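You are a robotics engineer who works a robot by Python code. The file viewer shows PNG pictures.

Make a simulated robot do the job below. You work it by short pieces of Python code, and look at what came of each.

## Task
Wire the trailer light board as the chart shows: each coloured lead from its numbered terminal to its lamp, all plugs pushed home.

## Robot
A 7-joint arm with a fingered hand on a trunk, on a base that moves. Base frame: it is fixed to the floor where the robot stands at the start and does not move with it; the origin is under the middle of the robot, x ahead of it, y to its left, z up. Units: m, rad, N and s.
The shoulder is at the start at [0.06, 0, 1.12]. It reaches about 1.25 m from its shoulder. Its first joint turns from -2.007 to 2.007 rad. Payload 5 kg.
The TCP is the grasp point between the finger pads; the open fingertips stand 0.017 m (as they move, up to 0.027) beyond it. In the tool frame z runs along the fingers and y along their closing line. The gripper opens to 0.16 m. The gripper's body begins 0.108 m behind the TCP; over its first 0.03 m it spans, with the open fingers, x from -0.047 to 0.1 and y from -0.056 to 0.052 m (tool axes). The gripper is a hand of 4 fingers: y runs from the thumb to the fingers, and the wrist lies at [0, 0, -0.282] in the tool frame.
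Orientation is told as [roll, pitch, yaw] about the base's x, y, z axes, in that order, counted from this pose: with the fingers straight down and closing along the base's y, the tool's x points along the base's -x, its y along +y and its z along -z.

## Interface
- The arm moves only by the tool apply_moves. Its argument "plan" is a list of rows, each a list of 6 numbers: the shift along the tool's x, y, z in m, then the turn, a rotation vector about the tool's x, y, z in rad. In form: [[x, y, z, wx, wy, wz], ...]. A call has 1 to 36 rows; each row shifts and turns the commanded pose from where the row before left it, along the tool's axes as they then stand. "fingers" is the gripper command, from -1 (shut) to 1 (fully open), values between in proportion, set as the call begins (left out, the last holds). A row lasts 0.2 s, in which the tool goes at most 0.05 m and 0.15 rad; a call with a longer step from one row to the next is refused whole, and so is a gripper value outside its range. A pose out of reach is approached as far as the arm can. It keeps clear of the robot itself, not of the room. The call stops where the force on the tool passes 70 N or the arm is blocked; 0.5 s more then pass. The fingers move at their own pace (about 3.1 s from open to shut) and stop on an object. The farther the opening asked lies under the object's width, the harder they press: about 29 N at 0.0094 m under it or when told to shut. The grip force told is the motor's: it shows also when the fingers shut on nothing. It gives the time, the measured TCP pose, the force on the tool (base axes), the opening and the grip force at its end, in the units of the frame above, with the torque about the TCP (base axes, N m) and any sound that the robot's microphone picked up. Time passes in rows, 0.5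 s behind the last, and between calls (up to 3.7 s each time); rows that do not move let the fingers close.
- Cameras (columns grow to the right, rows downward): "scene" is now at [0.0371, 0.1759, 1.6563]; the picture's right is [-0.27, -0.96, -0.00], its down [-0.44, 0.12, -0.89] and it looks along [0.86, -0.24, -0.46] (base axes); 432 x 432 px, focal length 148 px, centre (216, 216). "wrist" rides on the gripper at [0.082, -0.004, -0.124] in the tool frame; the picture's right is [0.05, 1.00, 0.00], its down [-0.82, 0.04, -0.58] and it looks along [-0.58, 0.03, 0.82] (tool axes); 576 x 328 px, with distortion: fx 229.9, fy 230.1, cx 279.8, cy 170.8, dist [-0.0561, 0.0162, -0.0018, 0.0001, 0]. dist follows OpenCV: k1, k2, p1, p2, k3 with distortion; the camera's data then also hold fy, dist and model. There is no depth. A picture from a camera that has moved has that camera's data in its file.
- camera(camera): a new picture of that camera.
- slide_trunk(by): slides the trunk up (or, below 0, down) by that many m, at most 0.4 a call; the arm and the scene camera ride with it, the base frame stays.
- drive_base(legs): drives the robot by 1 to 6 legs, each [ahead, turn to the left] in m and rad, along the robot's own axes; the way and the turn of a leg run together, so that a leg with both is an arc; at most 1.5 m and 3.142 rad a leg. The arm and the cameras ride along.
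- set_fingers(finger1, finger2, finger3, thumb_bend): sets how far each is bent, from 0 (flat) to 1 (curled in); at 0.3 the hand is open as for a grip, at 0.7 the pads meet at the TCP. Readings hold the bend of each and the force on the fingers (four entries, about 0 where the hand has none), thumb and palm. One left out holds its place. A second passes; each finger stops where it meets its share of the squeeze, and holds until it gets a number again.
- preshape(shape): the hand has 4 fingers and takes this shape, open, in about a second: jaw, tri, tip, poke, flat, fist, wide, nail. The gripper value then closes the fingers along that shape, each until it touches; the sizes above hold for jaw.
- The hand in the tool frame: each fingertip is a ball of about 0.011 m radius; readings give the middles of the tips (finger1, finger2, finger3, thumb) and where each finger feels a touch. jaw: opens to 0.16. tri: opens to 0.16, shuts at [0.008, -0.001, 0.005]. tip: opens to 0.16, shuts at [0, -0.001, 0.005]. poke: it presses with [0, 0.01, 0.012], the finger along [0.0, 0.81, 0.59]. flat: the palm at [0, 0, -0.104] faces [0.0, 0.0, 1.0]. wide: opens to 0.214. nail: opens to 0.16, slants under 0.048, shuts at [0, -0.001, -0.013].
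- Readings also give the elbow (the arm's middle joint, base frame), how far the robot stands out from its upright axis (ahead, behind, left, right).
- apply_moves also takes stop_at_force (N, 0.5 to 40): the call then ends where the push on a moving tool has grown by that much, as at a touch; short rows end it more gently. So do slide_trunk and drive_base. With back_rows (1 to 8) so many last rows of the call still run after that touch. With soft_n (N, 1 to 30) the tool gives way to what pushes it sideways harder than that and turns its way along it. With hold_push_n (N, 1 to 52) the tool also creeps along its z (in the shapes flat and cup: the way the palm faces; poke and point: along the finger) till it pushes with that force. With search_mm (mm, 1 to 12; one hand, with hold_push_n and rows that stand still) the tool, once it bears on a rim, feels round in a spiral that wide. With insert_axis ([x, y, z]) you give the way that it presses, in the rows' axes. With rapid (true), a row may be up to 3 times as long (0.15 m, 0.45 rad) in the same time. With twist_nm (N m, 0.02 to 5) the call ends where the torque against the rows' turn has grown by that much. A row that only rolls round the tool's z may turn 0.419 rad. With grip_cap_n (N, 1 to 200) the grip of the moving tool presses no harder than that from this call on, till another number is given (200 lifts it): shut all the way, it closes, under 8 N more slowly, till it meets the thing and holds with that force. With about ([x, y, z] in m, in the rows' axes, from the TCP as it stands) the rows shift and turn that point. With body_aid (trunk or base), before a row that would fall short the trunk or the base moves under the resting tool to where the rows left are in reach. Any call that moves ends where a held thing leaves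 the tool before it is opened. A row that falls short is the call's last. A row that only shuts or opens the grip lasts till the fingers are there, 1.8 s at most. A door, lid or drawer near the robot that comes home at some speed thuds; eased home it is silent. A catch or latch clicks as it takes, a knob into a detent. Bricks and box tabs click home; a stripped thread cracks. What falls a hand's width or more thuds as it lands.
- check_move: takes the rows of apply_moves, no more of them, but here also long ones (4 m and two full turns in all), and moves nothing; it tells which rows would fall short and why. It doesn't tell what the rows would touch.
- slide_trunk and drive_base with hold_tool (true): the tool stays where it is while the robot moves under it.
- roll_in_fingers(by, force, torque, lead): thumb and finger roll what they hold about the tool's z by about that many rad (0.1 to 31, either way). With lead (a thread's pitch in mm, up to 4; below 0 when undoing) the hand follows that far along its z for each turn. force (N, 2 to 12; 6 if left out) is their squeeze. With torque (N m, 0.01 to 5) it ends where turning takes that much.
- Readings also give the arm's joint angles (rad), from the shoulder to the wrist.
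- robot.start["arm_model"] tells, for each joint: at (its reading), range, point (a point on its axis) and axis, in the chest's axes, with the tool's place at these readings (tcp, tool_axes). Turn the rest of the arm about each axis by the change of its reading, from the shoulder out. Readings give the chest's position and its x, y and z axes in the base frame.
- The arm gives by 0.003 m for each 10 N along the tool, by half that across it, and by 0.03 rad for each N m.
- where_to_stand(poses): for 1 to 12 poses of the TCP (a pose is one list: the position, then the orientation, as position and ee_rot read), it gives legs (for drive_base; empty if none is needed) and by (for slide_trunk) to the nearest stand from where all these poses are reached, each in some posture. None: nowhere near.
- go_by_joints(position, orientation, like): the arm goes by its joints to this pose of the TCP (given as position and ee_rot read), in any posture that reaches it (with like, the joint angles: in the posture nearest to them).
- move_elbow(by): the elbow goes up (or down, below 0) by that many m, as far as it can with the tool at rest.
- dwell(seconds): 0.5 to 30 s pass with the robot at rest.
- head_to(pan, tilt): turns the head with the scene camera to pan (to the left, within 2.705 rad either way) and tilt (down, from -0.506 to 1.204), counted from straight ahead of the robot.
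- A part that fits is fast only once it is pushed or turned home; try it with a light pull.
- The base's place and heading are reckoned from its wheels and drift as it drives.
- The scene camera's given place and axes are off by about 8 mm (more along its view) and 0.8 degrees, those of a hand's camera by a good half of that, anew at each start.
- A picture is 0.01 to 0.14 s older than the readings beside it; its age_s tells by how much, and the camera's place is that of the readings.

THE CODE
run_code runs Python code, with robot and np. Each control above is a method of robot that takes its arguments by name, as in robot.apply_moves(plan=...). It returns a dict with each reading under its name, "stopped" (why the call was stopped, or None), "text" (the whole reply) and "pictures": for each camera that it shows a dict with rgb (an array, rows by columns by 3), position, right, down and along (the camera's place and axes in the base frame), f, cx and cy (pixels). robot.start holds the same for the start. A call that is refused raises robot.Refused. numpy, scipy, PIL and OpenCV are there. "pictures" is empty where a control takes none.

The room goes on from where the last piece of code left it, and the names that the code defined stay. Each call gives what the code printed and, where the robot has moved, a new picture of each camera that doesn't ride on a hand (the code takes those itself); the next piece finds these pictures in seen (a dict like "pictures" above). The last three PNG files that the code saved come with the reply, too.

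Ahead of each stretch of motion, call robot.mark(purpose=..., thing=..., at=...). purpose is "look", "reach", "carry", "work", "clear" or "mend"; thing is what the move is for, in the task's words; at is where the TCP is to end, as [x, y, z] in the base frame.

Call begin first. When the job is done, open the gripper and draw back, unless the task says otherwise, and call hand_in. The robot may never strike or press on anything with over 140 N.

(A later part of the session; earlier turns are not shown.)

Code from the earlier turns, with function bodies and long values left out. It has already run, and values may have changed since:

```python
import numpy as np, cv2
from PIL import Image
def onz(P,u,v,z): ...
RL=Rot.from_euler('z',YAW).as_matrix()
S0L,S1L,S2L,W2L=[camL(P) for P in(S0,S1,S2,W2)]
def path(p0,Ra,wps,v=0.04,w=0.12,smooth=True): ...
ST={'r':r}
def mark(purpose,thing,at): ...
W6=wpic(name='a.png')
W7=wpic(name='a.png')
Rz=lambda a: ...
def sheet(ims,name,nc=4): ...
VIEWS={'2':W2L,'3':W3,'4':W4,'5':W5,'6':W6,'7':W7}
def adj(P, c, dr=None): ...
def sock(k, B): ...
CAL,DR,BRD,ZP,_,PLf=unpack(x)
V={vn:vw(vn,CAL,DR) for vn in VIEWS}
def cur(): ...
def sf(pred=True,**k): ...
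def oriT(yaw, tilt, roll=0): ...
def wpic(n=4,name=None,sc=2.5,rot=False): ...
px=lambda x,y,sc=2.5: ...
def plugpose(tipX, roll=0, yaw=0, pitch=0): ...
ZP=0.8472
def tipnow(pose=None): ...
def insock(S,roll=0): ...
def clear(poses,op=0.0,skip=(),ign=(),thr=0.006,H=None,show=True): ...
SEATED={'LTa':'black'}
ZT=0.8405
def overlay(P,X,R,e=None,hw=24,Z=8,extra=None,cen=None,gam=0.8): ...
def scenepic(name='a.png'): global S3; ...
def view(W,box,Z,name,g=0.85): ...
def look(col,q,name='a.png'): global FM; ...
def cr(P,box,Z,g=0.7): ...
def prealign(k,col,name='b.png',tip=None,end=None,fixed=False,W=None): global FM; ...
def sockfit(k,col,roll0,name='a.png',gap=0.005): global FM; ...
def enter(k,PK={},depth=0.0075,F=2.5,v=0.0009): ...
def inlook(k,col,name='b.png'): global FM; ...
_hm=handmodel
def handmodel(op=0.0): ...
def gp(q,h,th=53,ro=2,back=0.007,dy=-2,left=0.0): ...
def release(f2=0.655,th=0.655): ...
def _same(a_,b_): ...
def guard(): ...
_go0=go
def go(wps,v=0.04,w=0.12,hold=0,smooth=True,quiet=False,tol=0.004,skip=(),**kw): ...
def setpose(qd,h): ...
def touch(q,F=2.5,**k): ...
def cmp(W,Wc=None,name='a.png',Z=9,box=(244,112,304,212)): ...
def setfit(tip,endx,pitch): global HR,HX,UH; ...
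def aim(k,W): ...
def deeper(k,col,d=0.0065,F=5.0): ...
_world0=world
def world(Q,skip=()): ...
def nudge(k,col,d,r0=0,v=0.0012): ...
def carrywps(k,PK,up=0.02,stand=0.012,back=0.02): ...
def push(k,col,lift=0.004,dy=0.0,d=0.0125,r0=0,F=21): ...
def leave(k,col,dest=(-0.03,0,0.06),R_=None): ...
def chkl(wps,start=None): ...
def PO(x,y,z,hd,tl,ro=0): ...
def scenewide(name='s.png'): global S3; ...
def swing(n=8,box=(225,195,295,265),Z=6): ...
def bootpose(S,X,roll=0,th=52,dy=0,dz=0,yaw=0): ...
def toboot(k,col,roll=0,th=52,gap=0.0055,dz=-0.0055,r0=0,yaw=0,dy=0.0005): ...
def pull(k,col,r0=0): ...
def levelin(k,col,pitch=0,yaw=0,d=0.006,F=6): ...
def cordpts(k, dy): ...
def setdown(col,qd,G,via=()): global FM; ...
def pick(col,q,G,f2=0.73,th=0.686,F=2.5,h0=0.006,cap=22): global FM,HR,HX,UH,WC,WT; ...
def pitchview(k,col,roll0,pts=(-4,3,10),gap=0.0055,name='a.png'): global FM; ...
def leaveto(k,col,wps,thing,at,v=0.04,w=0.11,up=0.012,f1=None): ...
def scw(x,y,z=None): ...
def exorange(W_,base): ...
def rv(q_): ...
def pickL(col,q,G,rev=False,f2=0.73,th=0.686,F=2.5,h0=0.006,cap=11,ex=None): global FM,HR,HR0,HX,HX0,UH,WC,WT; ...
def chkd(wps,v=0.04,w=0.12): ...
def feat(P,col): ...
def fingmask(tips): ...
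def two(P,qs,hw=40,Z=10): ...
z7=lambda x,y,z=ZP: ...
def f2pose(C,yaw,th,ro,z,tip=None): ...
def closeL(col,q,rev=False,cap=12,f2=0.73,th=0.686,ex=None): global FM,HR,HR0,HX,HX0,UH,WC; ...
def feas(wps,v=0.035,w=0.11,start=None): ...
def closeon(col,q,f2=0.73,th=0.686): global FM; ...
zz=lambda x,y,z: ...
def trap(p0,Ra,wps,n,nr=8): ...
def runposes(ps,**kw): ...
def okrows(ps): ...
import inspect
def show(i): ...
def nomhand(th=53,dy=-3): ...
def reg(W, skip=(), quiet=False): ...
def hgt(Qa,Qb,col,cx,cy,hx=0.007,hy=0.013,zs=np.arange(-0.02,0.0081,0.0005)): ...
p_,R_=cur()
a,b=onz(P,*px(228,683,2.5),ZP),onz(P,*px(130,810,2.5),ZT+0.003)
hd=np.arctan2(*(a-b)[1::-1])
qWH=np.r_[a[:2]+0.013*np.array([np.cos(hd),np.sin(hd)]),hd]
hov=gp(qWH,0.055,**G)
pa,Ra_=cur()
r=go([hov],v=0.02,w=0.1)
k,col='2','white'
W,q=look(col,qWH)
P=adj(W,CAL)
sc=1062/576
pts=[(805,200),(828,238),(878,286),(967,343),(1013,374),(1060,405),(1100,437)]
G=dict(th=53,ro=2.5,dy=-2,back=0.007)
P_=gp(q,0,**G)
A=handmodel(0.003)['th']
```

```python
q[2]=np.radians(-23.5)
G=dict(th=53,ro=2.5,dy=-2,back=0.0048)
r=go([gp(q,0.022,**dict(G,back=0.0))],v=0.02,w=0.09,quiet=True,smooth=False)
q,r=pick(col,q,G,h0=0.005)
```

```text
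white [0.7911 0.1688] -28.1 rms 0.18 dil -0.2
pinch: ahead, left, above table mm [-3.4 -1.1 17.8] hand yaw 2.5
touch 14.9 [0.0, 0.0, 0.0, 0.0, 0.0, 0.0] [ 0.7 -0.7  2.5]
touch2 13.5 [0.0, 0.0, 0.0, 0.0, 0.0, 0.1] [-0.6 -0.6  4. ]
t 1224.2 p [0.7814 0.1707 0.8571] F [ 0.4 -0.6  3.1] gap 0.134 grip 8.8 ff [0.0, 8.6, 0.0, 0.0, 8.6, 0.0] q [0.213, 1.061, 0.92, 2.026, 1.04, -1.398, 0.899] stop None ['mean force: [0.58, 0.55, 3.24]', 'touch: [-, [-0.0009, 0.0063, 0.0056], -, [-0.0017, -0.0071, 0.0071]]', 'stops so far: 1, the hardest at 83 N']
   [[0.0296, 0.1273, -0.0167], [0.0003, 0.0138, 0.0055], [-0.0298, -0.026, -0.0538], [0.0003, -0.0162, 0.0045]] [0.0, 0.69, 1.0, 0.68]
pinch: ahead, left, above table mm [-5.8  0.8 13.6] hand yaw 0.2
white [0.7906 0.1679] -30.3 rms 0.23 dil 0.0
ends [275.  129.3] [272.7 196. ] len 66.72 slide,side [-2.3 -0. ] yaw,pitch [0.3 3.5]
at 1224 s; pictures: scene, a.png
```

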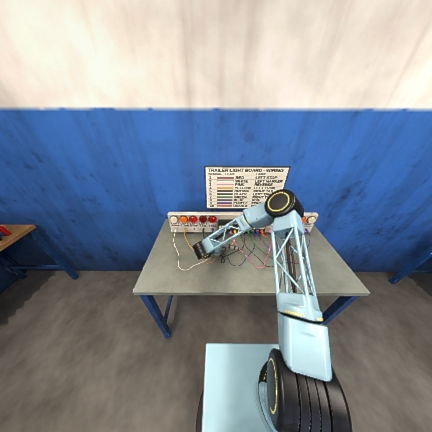

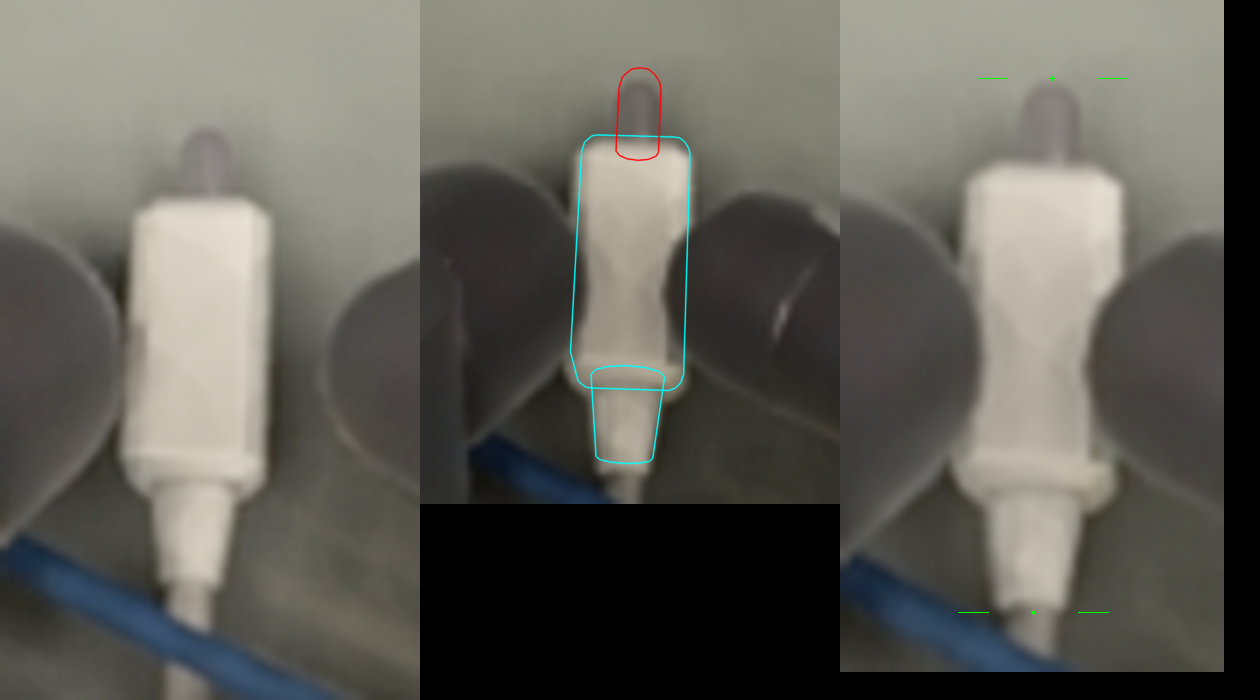

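```python
setfit(np.array([274.8,129.3]),273.0,4)
PK=dict(roll=-16,pitch=1.5);S=sock(k,BRD)
wp_=carrywps(k,PK,0.018,stand=0.014,back=0.012);clear(path(*cur(),wp_,0.012,0.07),0.0);clear([plugpose(S+[0.005,0,0],**PK)],0.0)
mark('carry','white lead plug to terminal 2',wp_[-1][0])
r=go(wp_,v=0.014,w=0.09);W=prealign(k,col);cmp(W)
```

```text
slide,side [-2.5 -0.1] yaw 0.7 (array([274.8, 129.3]), array([273.    , 196.1594]))
clearance mm {'f2/table': (4.2, 0), 'f2/plugs': (5.9, 12), 'th/table': (3.7, 0)}
clearance mm {'f2/plugs': (0.9, 0)}
t 1226.9 p [0.8426 0.1287 0.9039] F [-0.2 -0.8 -0.1] gap 0.1325 grip 8.9 ff [0.1, 8.9, 0.0, 0.0, 8.8, 0.0] q [0.372, 0.908, 0.871, 2.047, 0.883, -1.007, 0.353] stop None ['touch: [-, [-0.0013, 0.0071, 0.0057], -, [-0.0022, -0.0066, 0.0063]]', "joints allow a turn about the tool's z of: [3.491, -6.283]", 'stops so far: 1, the hardest at 83 N']
  est [0.8421 0.1287 0.9041] err [ 0.0006  0.0004 -0.0005] 0.0052
ends [274.4 129. ] [275.6 198.9] len 69.9 slide,side [-6.  -0.8] yaw,pitch [ 2.5 19.2]
reg ['1', '2'] res 0.07 shift mm [ 0.9 -0.9  0.4]
tip-socket mm [-15.8   1.5   5.8] yaw,pitch [ 6.1 15.8] tilt 51.9
at 1227 s; pictures: scene, b.png, a.png
```

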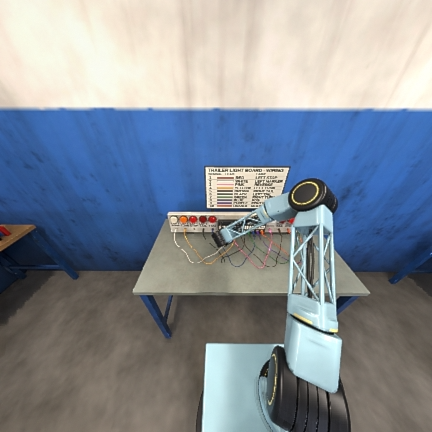

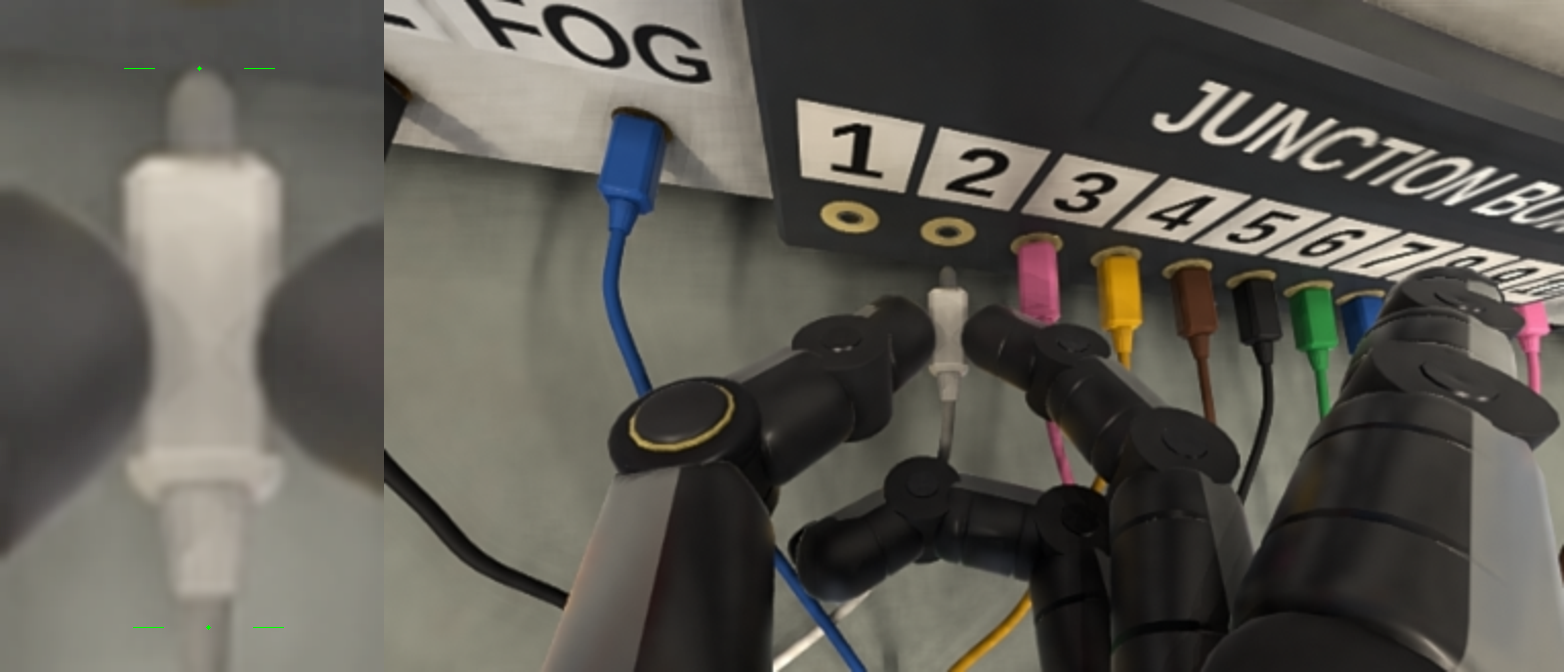

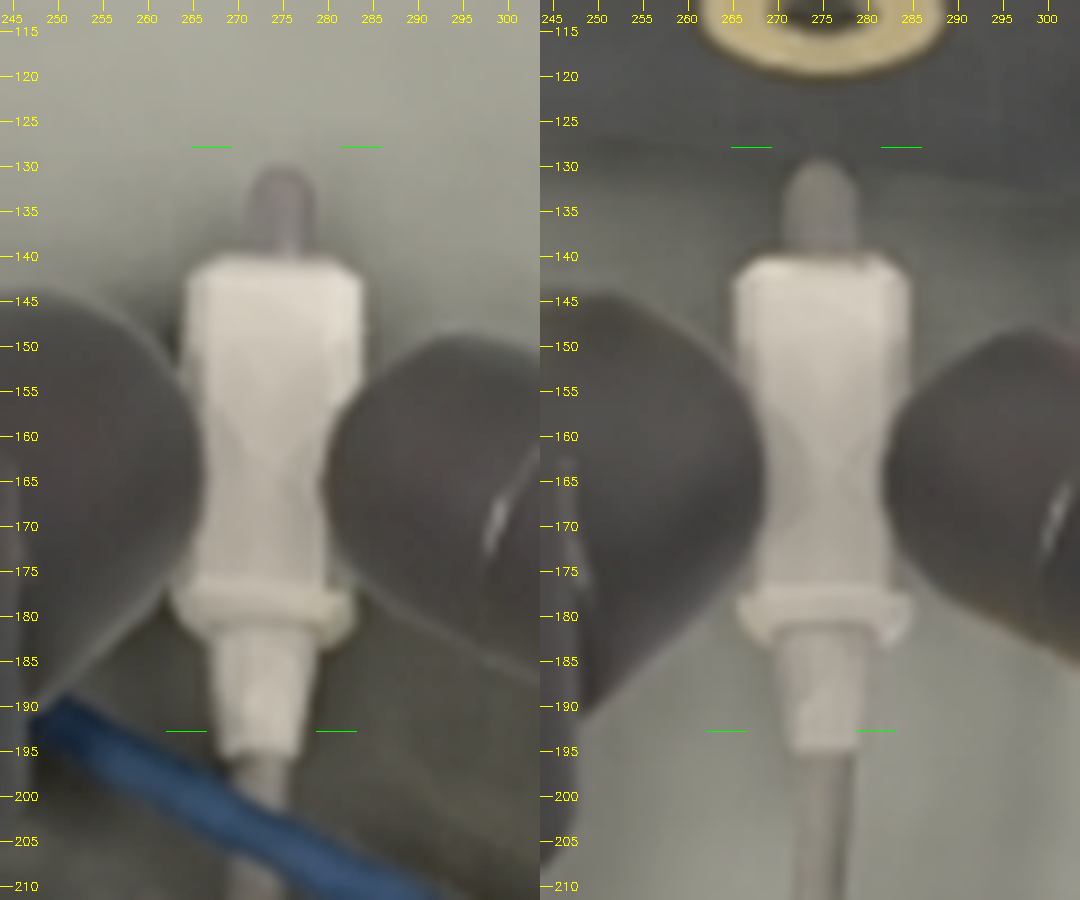

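```python
setfit(np.array([274.6,128.7]),275.2,4.5);aim(k,W);PK=dict(roll=-19,pitch=1.5);clear([plugpose(S+[0.005,0,0],**PK)],0.0)
mark('work','white lead plug in terminal 2',plugpose(S+[0.005,0,0],**PK)[0])
r=enter(k,PK,depth=0.0075,F=4.0,v=0.0011);o_=inlook(k,col);cmp(o_[0])
```

```text
slide,side [-2.2 -0.9] yaw 2.6 (array([274.6, 128.7]), array([275.2   , 195.6634]))
reg ['1', '2'] res 0.07 shift mm [ 0.9 -0.9  0.4]
tip-socket mm [-12.6  -0.1  -0.1] yaw,pitch [1.9 1.7] tilt 51.9
clearance mm {'f2/plugs': (2.7, 0)}
stopped [-1.5  0.7  0.9] [0.0, 8.9, 0.1, 0.0, 8.9, 0.1] tip [3.3 0.2 1.6] ['touch: [-, [-0.0004, 0.0073, 0.0056], -, [-0.0016, -0.0065, 0.006]]']
few rings ['1']
2 gap 11.4 yaw 1.7 pitch -0.1 boot-socket [-48.   -1.5   0.1] rigid tip [ 4.  -0.1  1.4] boot moved px [2.2 7.1] rings 1
at 1231 s; pictures: scene, b.png, a.png
```

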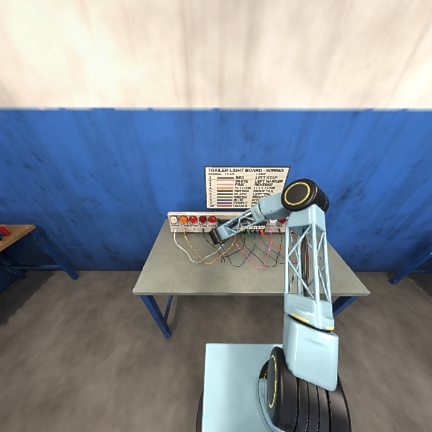

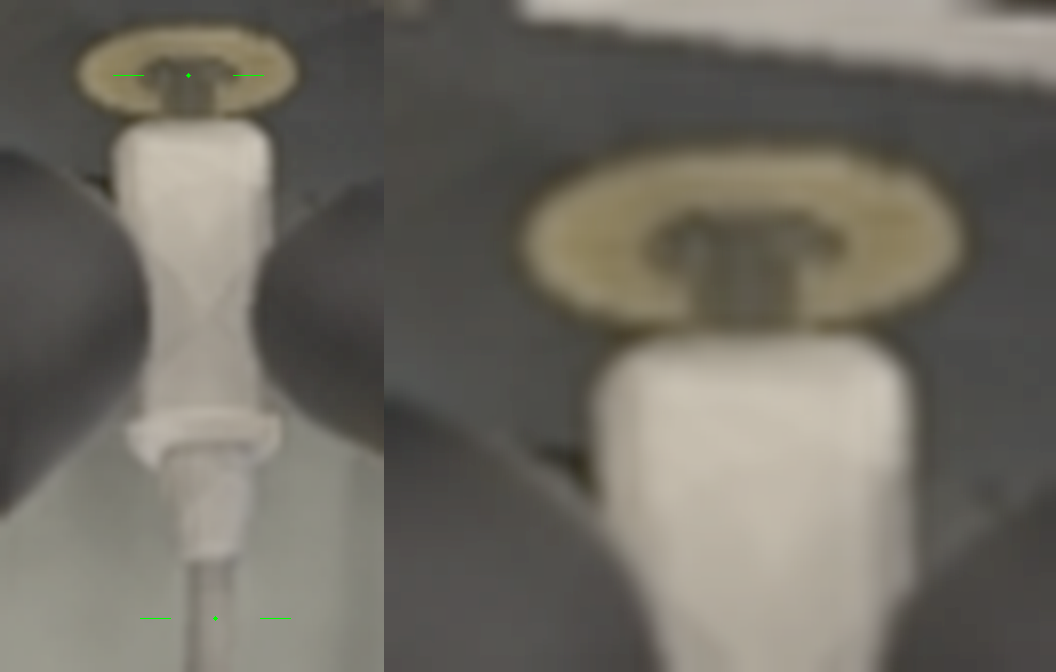

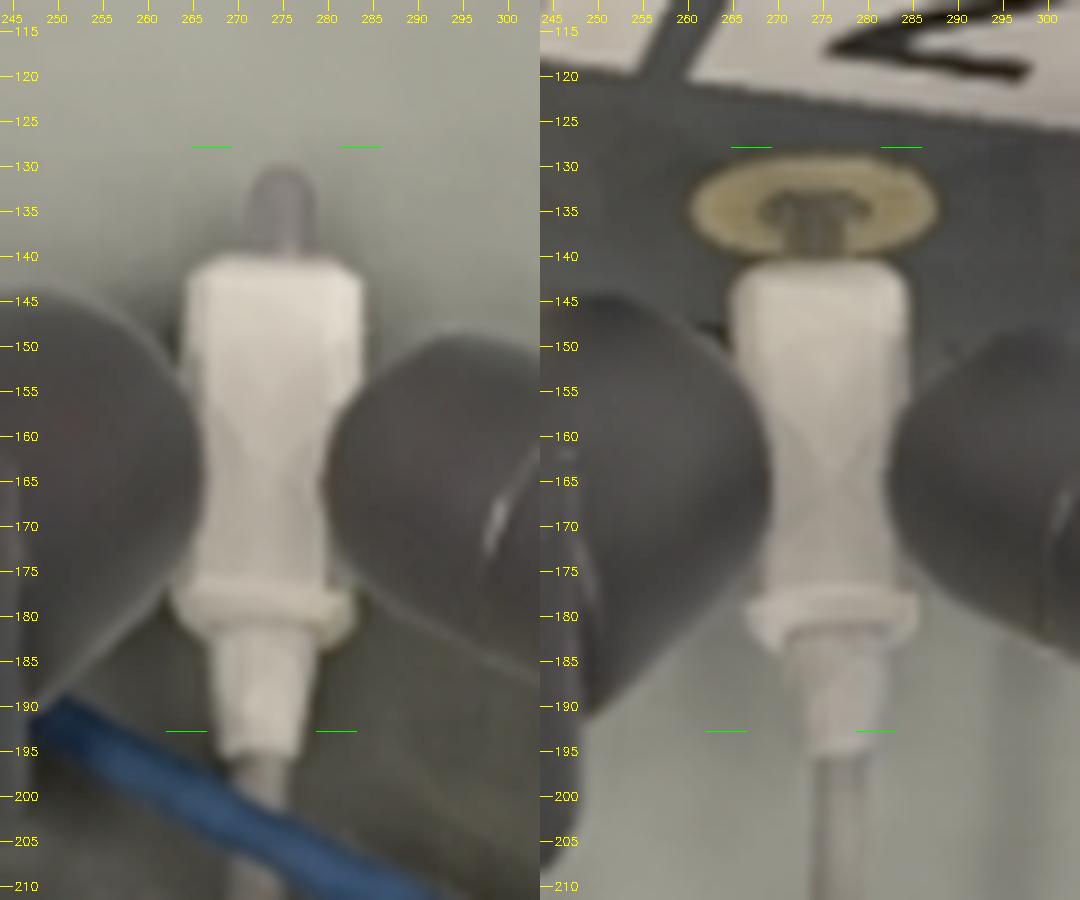

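```python
p_,R_=cur();r=go([(p_+[0.0045,0,0],R_)],v=0.0012,smooth=False,stop_at_force=5,quiet=True)
print('stopped' if r['stopped'] else 'no stop',(np.array(r['force'])@RL).round(1),r['finger forces'],[l for l in r['text'].split('\n') if l.startswith(('touch','heard'))])
FM=fingmask(r['fingertips']);W=wpic(6);Q,pose,o=reg(W);ST['est']=pose;print(((tipnow(pose)-S)*1000).round(1));cmp(W,name='b.png')
v_=toboot(k,col,roll=-24,gap=0.006,dz=-0.0035,r0=-19,yaw=0,dy=0.0003);print(ST['r']['fingertips'])
```

```text
stopped [-1.6  1.1 -0.1] [0.1, 9.2, 0.1, 0.0, 9.1, 0.0] ['touch: [-, [-0.0005, 0.0068, 0.0058], -, [-0.0022, -0.0061, 0.0059]]']
reg ['1', '2'] res 0.1 shift mm [ 1.5 -0.8  1.4]
[4.6 0.  1.1]
[-0.5  0.1 -0.6] [0.0, 0.1, 0.0, 0.0, 0.0, 0.1] 0.654 0.66
few rings ['1']
2 gap 3.9 yaw,pitch,roll [ 7.3 14.9 -0.1] side -0.0 rms 0.17 dil -1.13 PC-S [-40.2   0.1  -3.6] rings 1
[[0.0296, 0.1273, -0.0167], [-0.0003, 0.0217, 0.0067], [-0.0301, -0.0267, -0.0537], [-0.0001, -0.0207, 0.005]]
at 1235 s; pictures: scene, b.png, a.png
```

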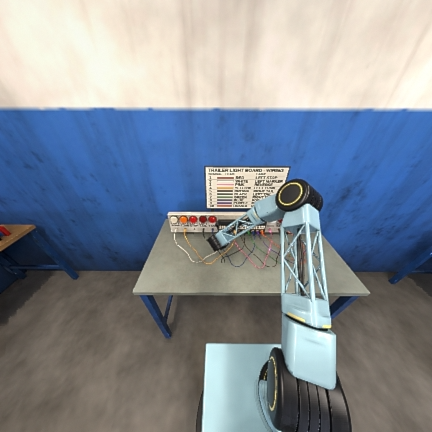

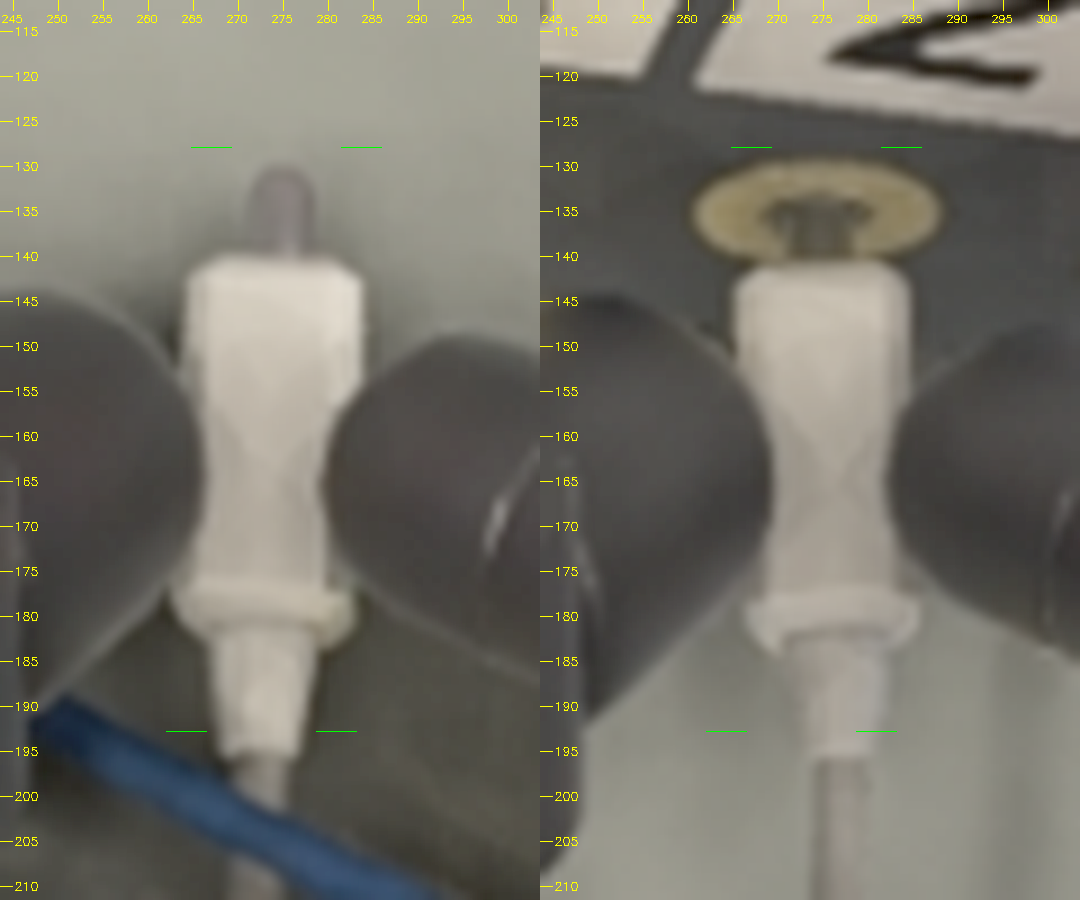

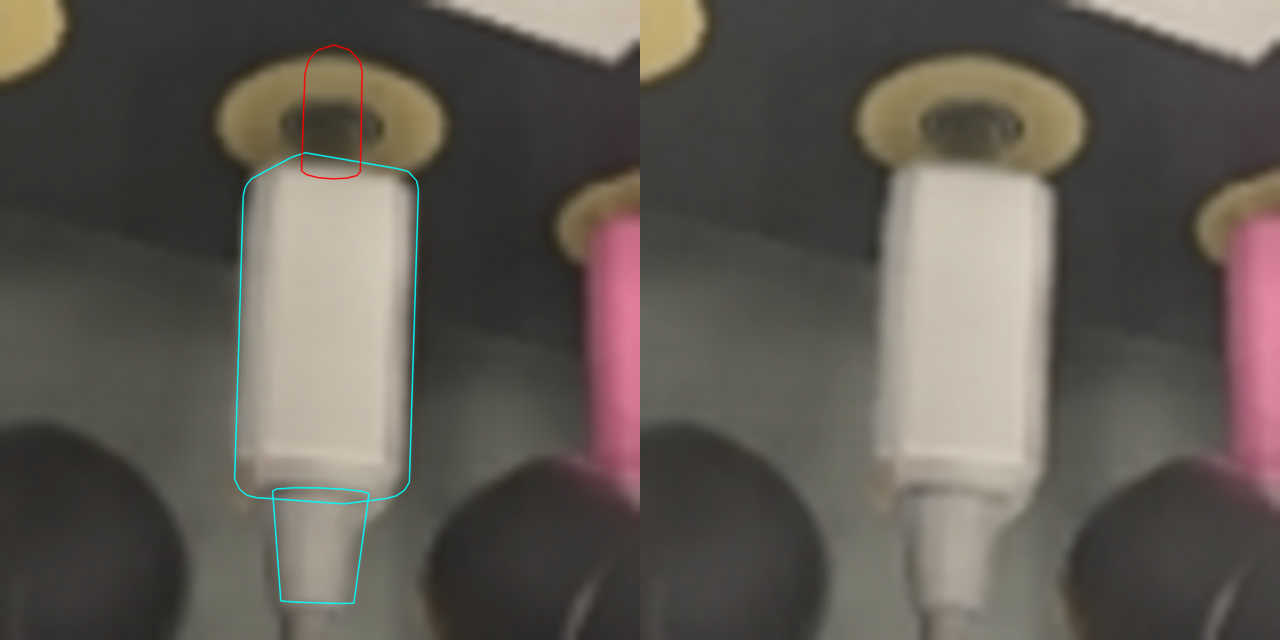

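```python
r=sf(finger2=0.745,thumb_bend=0.70);v_=sockfit(k,col,-22,gap=0.006)
```

```text
t 1236.0 p [0.8418 0.1268 0.8924] F [-2.1  0.  -0.2] gap 0.1278 grip 8.1 ff [0.0, 6.2, 0.0, 0.1, 11.8, 0.0] q [0.269, 0.92, 0.784, 2.032, 0.885, -1.112, 0.269] stop None ['mean force: [-0.52, -1.07, -0.07]', 'touch: [-, [0.0059, 0.0021, 0.0108], -, [0.0051, -0.0081, 0.0087]]', 'stops so far: 1, the hardest at 83 N']
   [[0.0296, 0.1273, -0.0167], [0.0004, 0.0071, 0.0024], [-0.0301, -0.0267, -0.0537], [0.0, -0.011, 0.0034]] [0.0, 0.72, 1.0, 0.37]
2 gap 6.7 yaw,pitch,roll [ -6.6  -0.7 -16. ] side 0.0 rms 0.1 dil 0.49 PC-S [-40.9   0.1  -3.9] rings 2
at 1236 s; pictures: scene, a.png
```

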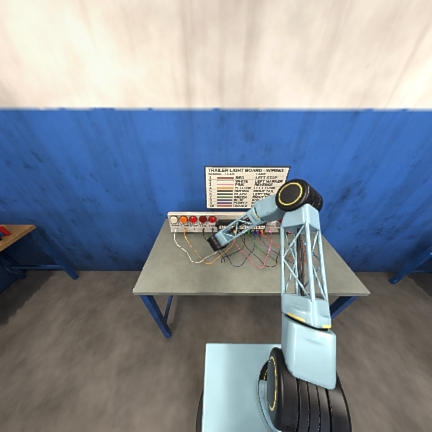

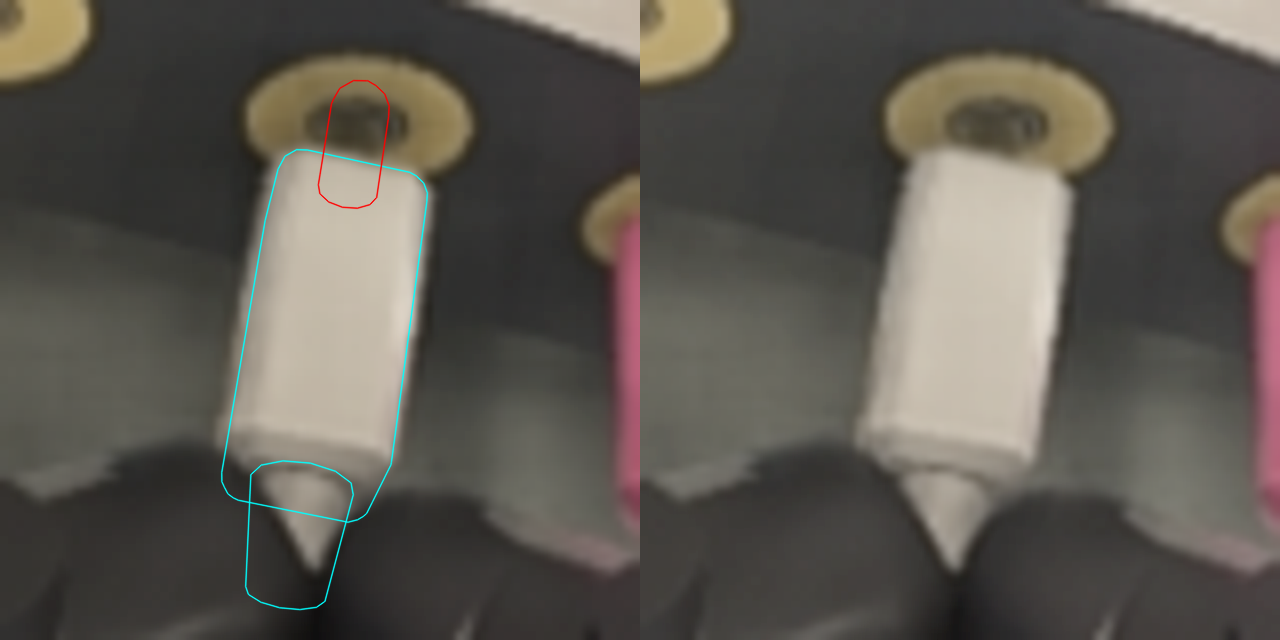

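```python
W=wpic(8);Q,pose,o=reg(W);ST['est']=pose
for t_ in ([0.0059,0.0021,0.0108],[0.0051,-0.0081,0.0087],r['fingertips'][1],r['fingertips'][3]):print(((pose[0]+pose[1]@np.array(t_)-S)*1000).round(1))
ims=[cr(W,(235,92,315,232),6,0.55)]
for pit,yw in((-5,-8.5),(1,-5.5),(7,-2.5)):
    X,R_=insock(S,-18)(np.array([0.0058,np.radians(yw),np.radians(pit),0,0,0]));im=overlay(Q,X,R_,hw=40,Z=6,gam=0.6,cen=(275,137));ims.append(np.pad(im,((0,840-480),(0,0),(0,0))))
sheet([np.hstack(ims)],'a.png')
```

```text
reg ['1', '2'] res 0.1 shift mm [ 0.7 -0.2  0.3]
[-32.2  -2.8  -4.1]
[-34.3   6.8  -7.7]
[-42.1  -7.   -1.2]
[-41.6   9.1  -9.5]
at 1236 s; pictures: a.png
```

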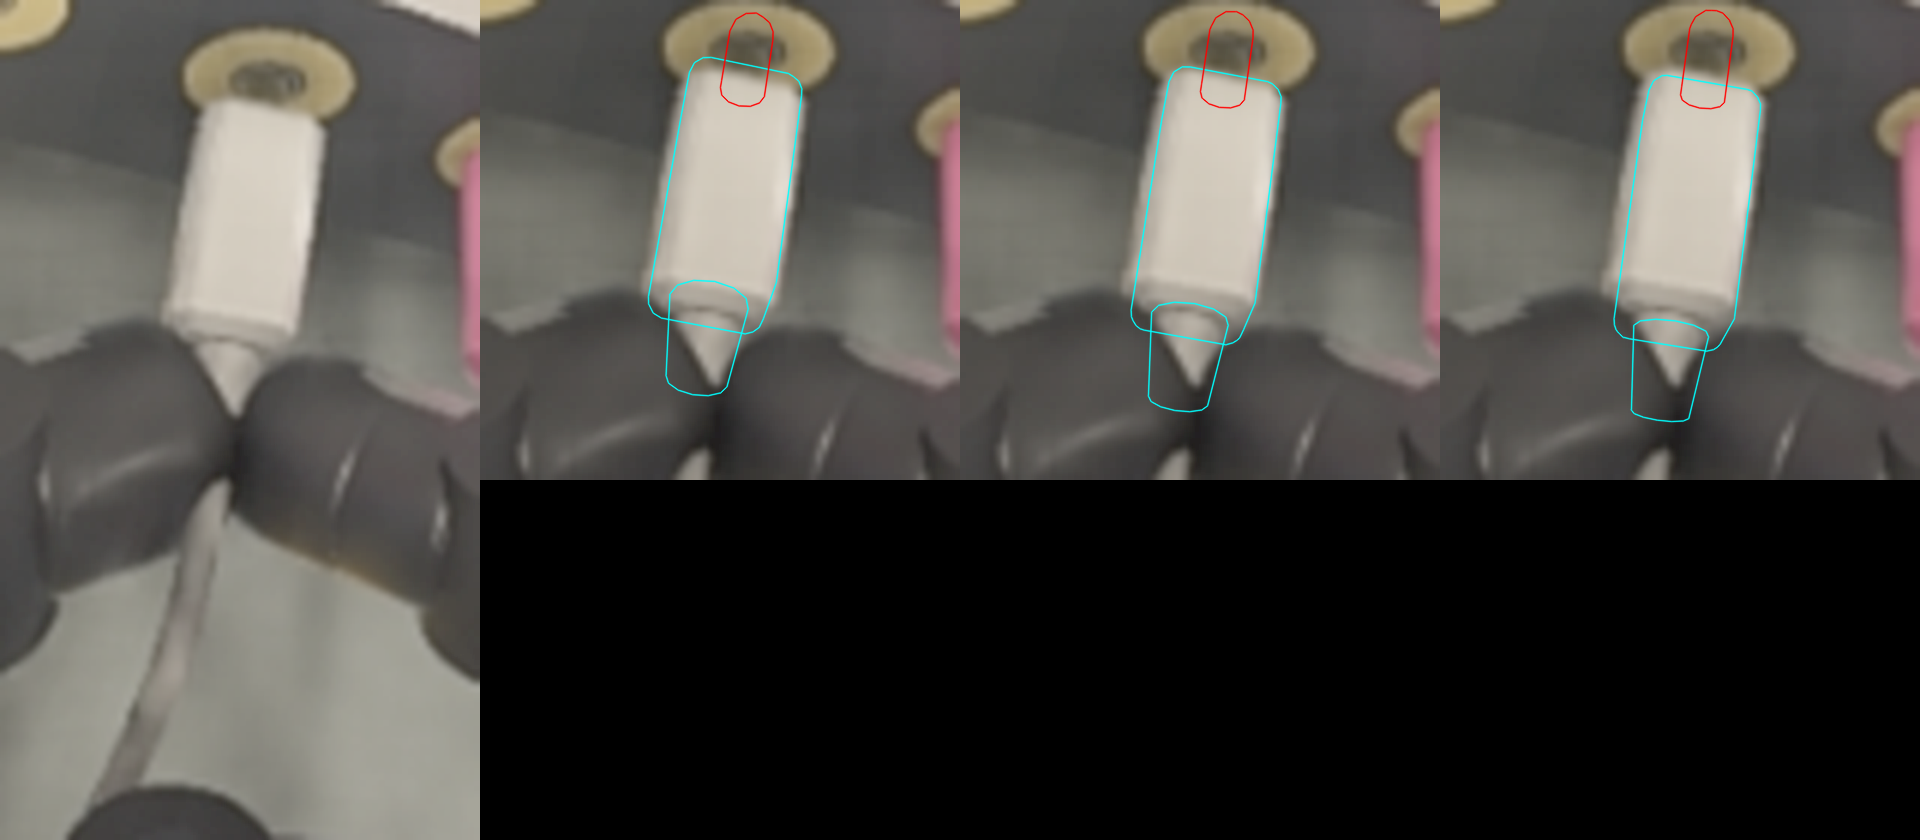

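```python
r,v_,snap=push(k,col,lift=0.0016,dy=-0.0024,r0=-18,d=0.0142,F=22)
if snap:
    r,v_=pull(k,col,-18);SEATED[k]=col
```

```text
SNAP [-5.5  0.1  0.7] [0.0, 5.0, 0.1, 0.0, 12.3, 0.1] True ['touch: [-, [0.0045, 0.002, 0.0082], -, [0.0048, -0.0085, 0.0082]]', 'heard: snap']
2 gap 0.3 yaw,pitch,roll [ -3.2   4.3 -12.3] side -0.2 rms 0.14 dil 0.46 PC-S [-35.8  -1.4  -3.7] rings 2
pull [ 4.1  0.4 -0.4] [0.1, 1.7, 0.1, 0.1, 6.2, 0.0] []
2 gap 1.6 yaw,pitch,roll [ -5.8  -8.4 -14.5] side -0.3 rms 0.15 dil 0.47 PC-S [-36.8  -3.3  -2.1] rings 2
at 1240 s; pictures: scene, a.png
```

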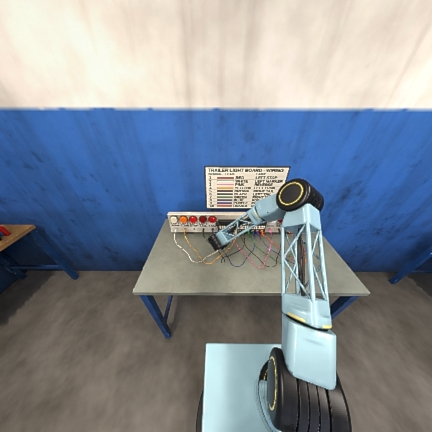

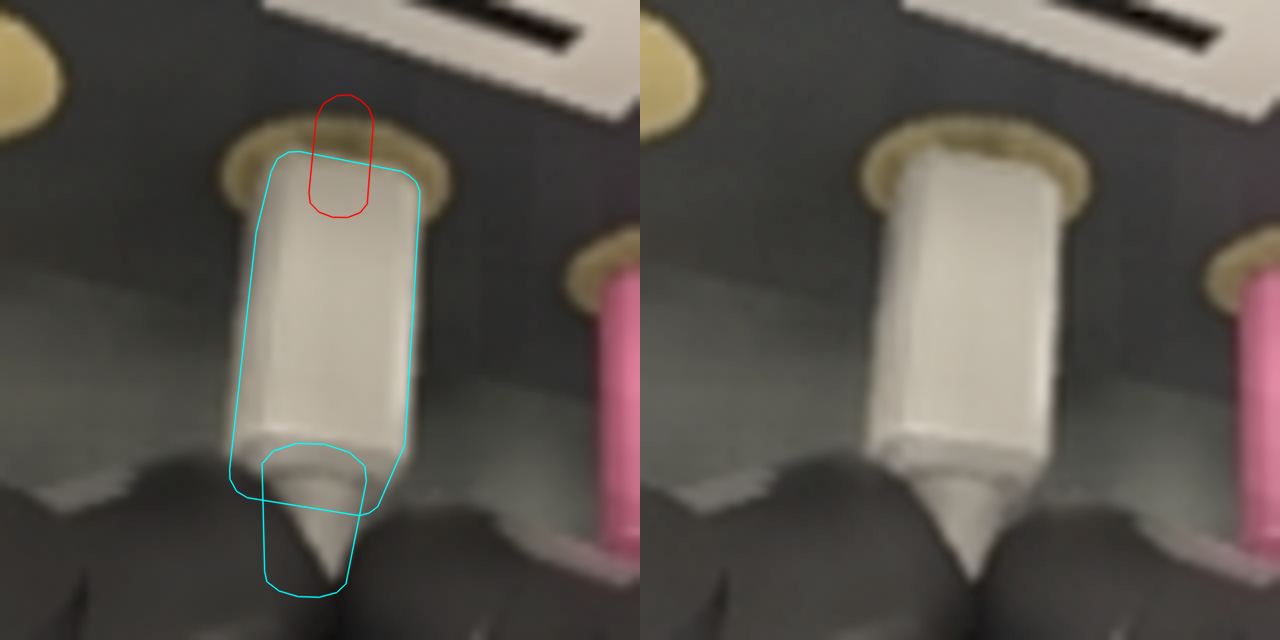

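```python
pics={}
for n,v in list(globals().items()):
    if isinstance(v,dict) and 'rgb' in v:pics[n]=v
    elif isinstance(v,(list,tuple)) and v and isinstance(v[0],dict) and 'rgb' in v[0]:
        for i,x in enumerate(v):pics['%s[%d]'%(n,i)]=x
    elif isinstance(v,dict) and v and all(isinstance(x,dict) and 'rgb' in x for x in v.values()):
        for i,x in v.items():pics['%s[%s]'%(n,i)]=x
for n,v in pics.items():print(n,v['rgb'].shape,np.round(v['position'],3),np.round(v['along'],2))
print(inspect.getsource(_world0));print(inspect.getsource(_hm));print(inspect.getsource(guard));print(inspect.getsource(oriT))
```

```text
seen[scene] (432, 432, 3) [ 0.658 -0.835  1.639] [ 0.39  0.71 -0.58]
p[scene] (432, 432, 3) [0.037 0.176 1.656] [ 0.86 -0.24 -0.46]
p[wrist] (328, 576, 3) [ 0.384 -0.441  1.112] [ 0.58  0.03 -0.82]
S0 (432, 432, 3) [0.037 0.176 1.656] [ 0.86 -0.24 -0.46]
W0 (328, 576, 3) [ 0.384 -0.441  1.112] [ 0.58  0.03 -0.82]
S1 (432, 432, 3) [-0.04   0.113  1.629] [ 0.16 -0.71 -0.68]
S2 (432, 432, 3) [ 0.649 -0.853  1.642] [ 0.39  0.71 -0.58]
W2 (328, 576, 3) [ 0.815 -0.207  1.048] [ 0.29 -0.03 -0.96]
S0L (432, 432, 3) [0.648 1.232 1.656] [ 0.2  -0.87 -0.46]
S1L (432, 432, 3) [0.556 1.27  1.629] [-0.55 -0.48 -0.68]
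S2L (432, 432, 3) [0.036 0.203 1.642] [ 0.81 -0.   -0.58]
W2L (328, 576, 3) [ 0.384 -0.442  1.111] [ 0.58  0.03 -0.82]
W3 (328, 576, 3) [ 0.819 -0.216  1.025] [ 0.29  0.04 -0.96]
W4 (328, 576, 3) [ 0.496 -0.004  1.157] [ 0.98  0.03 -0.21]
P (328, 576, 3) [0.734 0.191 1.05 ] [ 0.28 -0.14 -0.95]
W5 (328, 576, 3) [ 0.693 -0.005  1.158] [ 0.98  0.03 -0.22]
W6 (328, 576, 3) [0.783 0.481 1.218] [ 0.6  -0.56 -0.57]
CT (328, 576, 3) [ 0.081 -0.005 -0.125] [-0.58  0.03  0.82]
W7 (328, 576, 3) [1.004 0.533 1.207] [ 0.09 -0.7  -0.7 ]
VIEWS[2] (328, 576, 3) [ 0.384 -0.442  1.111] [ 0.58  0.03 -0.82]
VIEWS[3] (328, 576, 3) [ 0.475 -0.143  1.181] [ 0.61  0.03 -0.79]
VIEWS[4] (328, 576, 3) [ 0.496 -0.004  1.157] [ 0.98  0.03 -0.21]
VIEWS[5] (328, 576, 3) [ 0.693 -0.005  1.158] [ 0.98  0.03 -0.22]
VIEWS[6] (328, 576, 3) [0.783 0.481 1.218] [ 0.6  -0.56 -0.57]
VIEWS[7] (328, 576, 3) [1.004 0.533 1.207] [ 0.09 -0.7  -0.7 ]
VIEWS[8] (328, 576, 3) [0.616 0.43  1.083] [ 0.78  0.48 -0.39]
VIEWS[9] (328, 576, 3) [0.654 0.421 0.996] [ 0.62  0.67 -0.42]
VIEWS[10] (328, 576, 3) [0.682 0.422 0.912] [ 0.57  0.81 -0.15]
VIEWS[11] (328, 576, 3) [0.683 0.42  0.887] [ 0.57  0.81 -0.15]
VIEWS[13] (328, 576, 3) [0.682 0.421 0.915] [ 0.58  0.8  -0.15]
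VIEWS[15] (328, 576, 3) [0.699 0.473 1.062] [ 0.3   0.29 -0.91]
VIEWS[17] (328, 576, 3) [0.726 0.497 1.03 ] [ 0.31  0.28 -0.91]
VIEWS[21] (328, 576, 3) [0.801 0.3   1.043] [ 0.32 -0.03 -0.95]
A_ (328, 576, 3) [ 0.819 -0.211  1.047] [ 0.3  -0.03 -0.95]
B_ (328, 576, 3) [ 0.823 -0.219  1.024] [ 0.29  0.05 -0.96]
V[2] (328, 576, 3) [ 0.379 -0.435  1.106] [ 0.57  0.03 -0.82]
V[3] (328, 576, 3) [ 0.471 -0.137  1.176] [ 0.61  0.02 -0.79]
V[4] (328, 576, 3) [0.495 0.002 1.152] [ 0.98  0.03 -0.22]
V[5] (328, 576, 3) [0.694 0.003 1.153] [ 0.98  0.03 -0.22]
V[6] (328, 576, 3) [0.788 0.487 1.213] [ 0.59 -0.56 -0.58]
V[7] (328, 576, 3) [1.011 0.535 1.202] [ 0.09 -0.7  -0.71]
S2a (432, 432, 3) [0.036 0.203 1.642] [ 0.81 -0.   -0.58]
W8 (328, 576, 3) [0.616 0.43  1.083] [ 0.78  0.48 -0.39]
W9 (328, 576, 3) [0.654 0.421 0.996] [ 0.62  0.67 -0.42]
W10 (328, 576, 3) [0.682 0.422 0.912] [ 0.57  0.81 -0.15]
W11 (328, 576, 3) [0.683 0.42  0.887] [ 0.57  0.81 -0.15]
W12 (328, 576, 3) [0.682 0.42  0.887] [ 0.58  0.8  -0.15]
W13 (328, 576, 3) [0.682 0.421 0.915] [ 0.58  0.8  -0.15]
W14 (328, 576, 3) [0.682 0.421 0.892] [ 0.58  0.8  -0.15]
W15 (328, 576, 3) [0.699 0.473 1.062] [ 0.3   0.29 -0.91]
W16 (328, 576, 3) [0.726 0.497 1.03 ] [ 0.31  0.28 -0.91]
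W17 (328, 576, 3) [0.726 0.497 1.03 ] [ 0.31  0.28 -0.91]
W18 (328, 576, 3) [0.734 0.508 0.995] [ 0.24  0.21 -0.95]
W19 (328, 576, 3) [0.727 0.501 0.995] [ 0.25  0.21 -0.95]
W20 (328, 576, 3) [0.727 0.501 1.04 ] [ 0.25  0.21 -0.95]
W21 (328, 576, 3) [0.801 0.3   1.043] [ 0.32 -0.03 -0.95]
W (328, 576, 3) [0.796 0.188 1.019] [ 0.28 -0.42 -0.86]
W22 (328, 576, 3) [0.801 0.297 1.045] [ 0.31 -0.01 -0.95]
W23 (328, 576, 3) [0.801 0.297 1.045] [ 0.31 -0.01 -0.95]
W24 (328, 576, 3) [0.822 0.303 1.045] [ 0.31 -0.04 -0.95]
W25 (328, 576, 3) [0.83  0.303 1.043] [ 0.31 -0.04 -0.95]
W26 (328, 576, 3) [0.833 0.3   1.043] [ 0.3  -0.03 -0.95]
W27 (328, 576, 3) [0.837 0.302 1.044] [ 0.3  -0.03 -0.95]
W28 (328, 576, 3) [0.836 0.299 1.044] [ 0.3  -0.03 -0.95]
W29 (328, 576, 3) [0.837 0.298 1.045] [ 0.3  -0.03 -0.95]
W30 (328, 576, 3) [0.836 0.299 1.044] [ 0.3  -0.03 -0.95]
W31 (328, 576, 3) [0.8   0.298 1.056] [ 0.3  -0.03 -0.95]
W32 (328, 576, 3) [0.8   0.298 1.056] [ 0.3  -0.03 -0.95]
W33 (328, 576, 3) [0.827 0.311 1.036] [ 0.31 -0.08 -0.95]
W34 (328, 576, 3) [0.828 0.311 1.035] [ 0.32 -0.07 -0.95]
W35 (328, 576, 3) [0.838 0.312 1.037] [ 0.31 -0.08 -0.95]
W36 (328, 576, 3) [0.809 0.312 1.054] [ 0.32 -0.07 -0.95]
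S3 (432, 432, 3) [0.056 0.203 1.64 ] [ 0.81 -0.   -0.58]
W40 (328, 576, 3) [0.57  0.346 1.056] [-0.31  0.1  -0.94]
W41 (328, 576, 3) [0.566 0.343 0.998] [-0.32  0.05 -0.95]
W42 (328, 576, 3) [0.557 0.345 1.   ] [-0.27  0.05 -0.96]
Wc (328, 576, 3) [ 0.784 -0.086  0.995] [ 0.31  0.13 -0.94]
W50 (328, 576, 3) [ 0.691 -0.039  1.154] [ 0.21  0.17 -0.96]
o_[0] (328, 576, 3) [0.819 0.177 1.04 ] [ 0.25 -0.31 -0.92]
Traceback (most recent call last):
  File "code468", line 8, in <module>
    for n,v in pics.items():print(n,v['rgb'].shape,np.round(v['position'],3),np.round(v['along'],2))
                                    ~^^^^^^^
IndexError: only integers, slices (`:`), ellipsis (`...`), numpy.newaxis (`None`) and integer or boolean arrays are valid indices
at 1240 s; pictures: none, as the robot has not moved
```

```python
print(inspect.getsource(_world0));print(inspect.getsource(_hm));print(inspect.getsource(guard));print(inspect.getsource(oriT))
view(V[7],(0,0,576,328),3,'a.png',0.75);view(V[6],(0,0,576,328),3,'b.png',0.75)
Image.fromarray(S0L['rgb']).resize((1296,1296),Image.BICUBIC).save('c.png')
```

```text
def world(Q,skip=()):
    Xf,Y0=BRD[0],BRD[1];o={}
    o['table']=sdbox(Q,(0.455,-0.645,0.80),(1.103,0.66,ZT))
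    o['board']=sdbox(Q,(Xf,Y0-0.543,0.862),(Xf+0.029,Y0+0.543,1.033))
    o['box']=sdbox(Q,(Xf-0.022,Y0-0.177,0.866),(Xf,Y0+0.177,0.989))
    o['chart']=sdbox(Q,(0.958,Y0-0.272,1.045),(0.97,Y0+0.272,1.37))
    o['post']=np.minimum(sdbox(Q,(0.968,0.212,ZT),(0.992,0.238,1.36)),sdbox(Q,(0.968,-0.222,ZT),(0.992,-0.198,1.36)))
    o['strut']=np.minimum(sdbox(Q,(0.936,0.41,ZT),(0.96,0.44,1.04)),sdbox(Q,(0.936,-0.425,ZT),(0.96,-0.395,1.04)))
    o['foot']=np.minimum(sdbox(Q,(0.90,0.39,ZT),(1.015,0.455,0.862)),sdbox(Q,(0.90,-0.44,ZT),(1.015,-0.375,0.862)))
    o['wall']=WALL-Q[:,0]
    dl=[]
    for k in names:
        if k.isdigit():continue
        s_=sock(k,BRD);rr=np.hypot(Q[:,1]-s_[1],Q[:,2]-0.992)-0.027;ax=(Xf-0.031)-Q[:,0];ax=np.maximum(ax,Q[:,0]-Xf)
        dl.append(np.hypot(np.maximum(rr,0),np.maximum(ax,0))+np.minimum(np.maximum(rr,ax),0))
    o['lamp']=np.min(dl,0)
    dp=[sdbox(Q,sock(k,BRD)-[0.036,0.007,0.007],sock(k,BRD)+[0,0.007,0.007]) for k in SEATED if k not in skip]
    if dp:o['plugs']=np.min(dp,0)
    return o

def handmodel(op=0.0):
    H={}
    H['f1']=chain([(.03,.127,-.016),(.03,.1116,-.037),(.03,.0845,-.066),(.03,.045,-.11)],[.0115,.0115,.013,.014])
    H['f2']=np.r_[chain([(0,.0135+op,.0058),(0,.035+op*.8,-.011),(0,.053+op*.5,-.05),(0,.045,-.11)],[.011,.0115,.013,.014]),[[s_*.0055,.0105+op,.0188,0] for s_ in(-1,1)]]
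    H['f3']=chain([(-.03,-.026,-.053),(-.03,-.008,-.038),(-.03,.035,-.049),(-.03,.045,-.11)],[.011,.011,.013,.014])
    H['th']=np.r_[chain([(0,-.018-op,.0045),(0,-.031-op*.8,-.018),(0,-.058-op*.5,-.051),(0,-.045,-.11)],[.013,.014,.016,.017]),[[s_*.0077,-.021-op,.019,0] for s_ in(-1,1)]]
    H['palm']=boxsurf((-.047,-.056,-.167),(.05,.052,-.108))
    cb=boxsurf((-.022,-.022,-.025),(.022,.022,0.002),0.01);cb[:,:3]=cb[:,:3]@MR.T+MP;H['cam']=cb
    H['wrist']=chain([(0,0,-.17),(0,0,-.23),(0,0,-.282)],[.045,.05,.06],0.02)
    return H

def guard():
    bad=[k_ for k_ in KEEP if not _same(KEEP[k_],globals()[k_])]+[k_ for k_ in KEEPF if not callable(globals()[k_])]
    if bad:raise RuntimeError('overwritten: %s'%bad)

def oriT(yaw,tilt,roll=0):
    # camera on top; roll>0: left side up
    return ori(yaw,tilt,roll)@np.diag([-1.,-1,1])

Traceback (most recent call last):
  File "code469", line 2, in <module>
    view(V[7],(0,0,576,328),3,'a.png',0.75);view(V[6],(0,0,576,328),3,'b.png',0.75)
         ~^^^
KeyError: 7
at 1240 s; pictures: none, as the robot has not moved
```

```python
print(list(V.keys()),list(VIEWS.keys()))
V7=adj(W7,CAL);V6=adj(W6,CAL)
view(W7,(0,0,576,328),3,'a.png',0.75);view(W6,(0,0,576,328),3,'b.png',0.75)
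Image.fromarray(S0L['rgb']).resize((1296,1296),Image.BICUBIC).save('c.png')
```

```text
['2', '3', '4', '5', '6', '7'] ['2', '3', '4', '5', '6', '7', '8', '9', '10', '11', '13', '15', '17', '21']
at 1240 s; pictures: a.png, b.png, c.png
```

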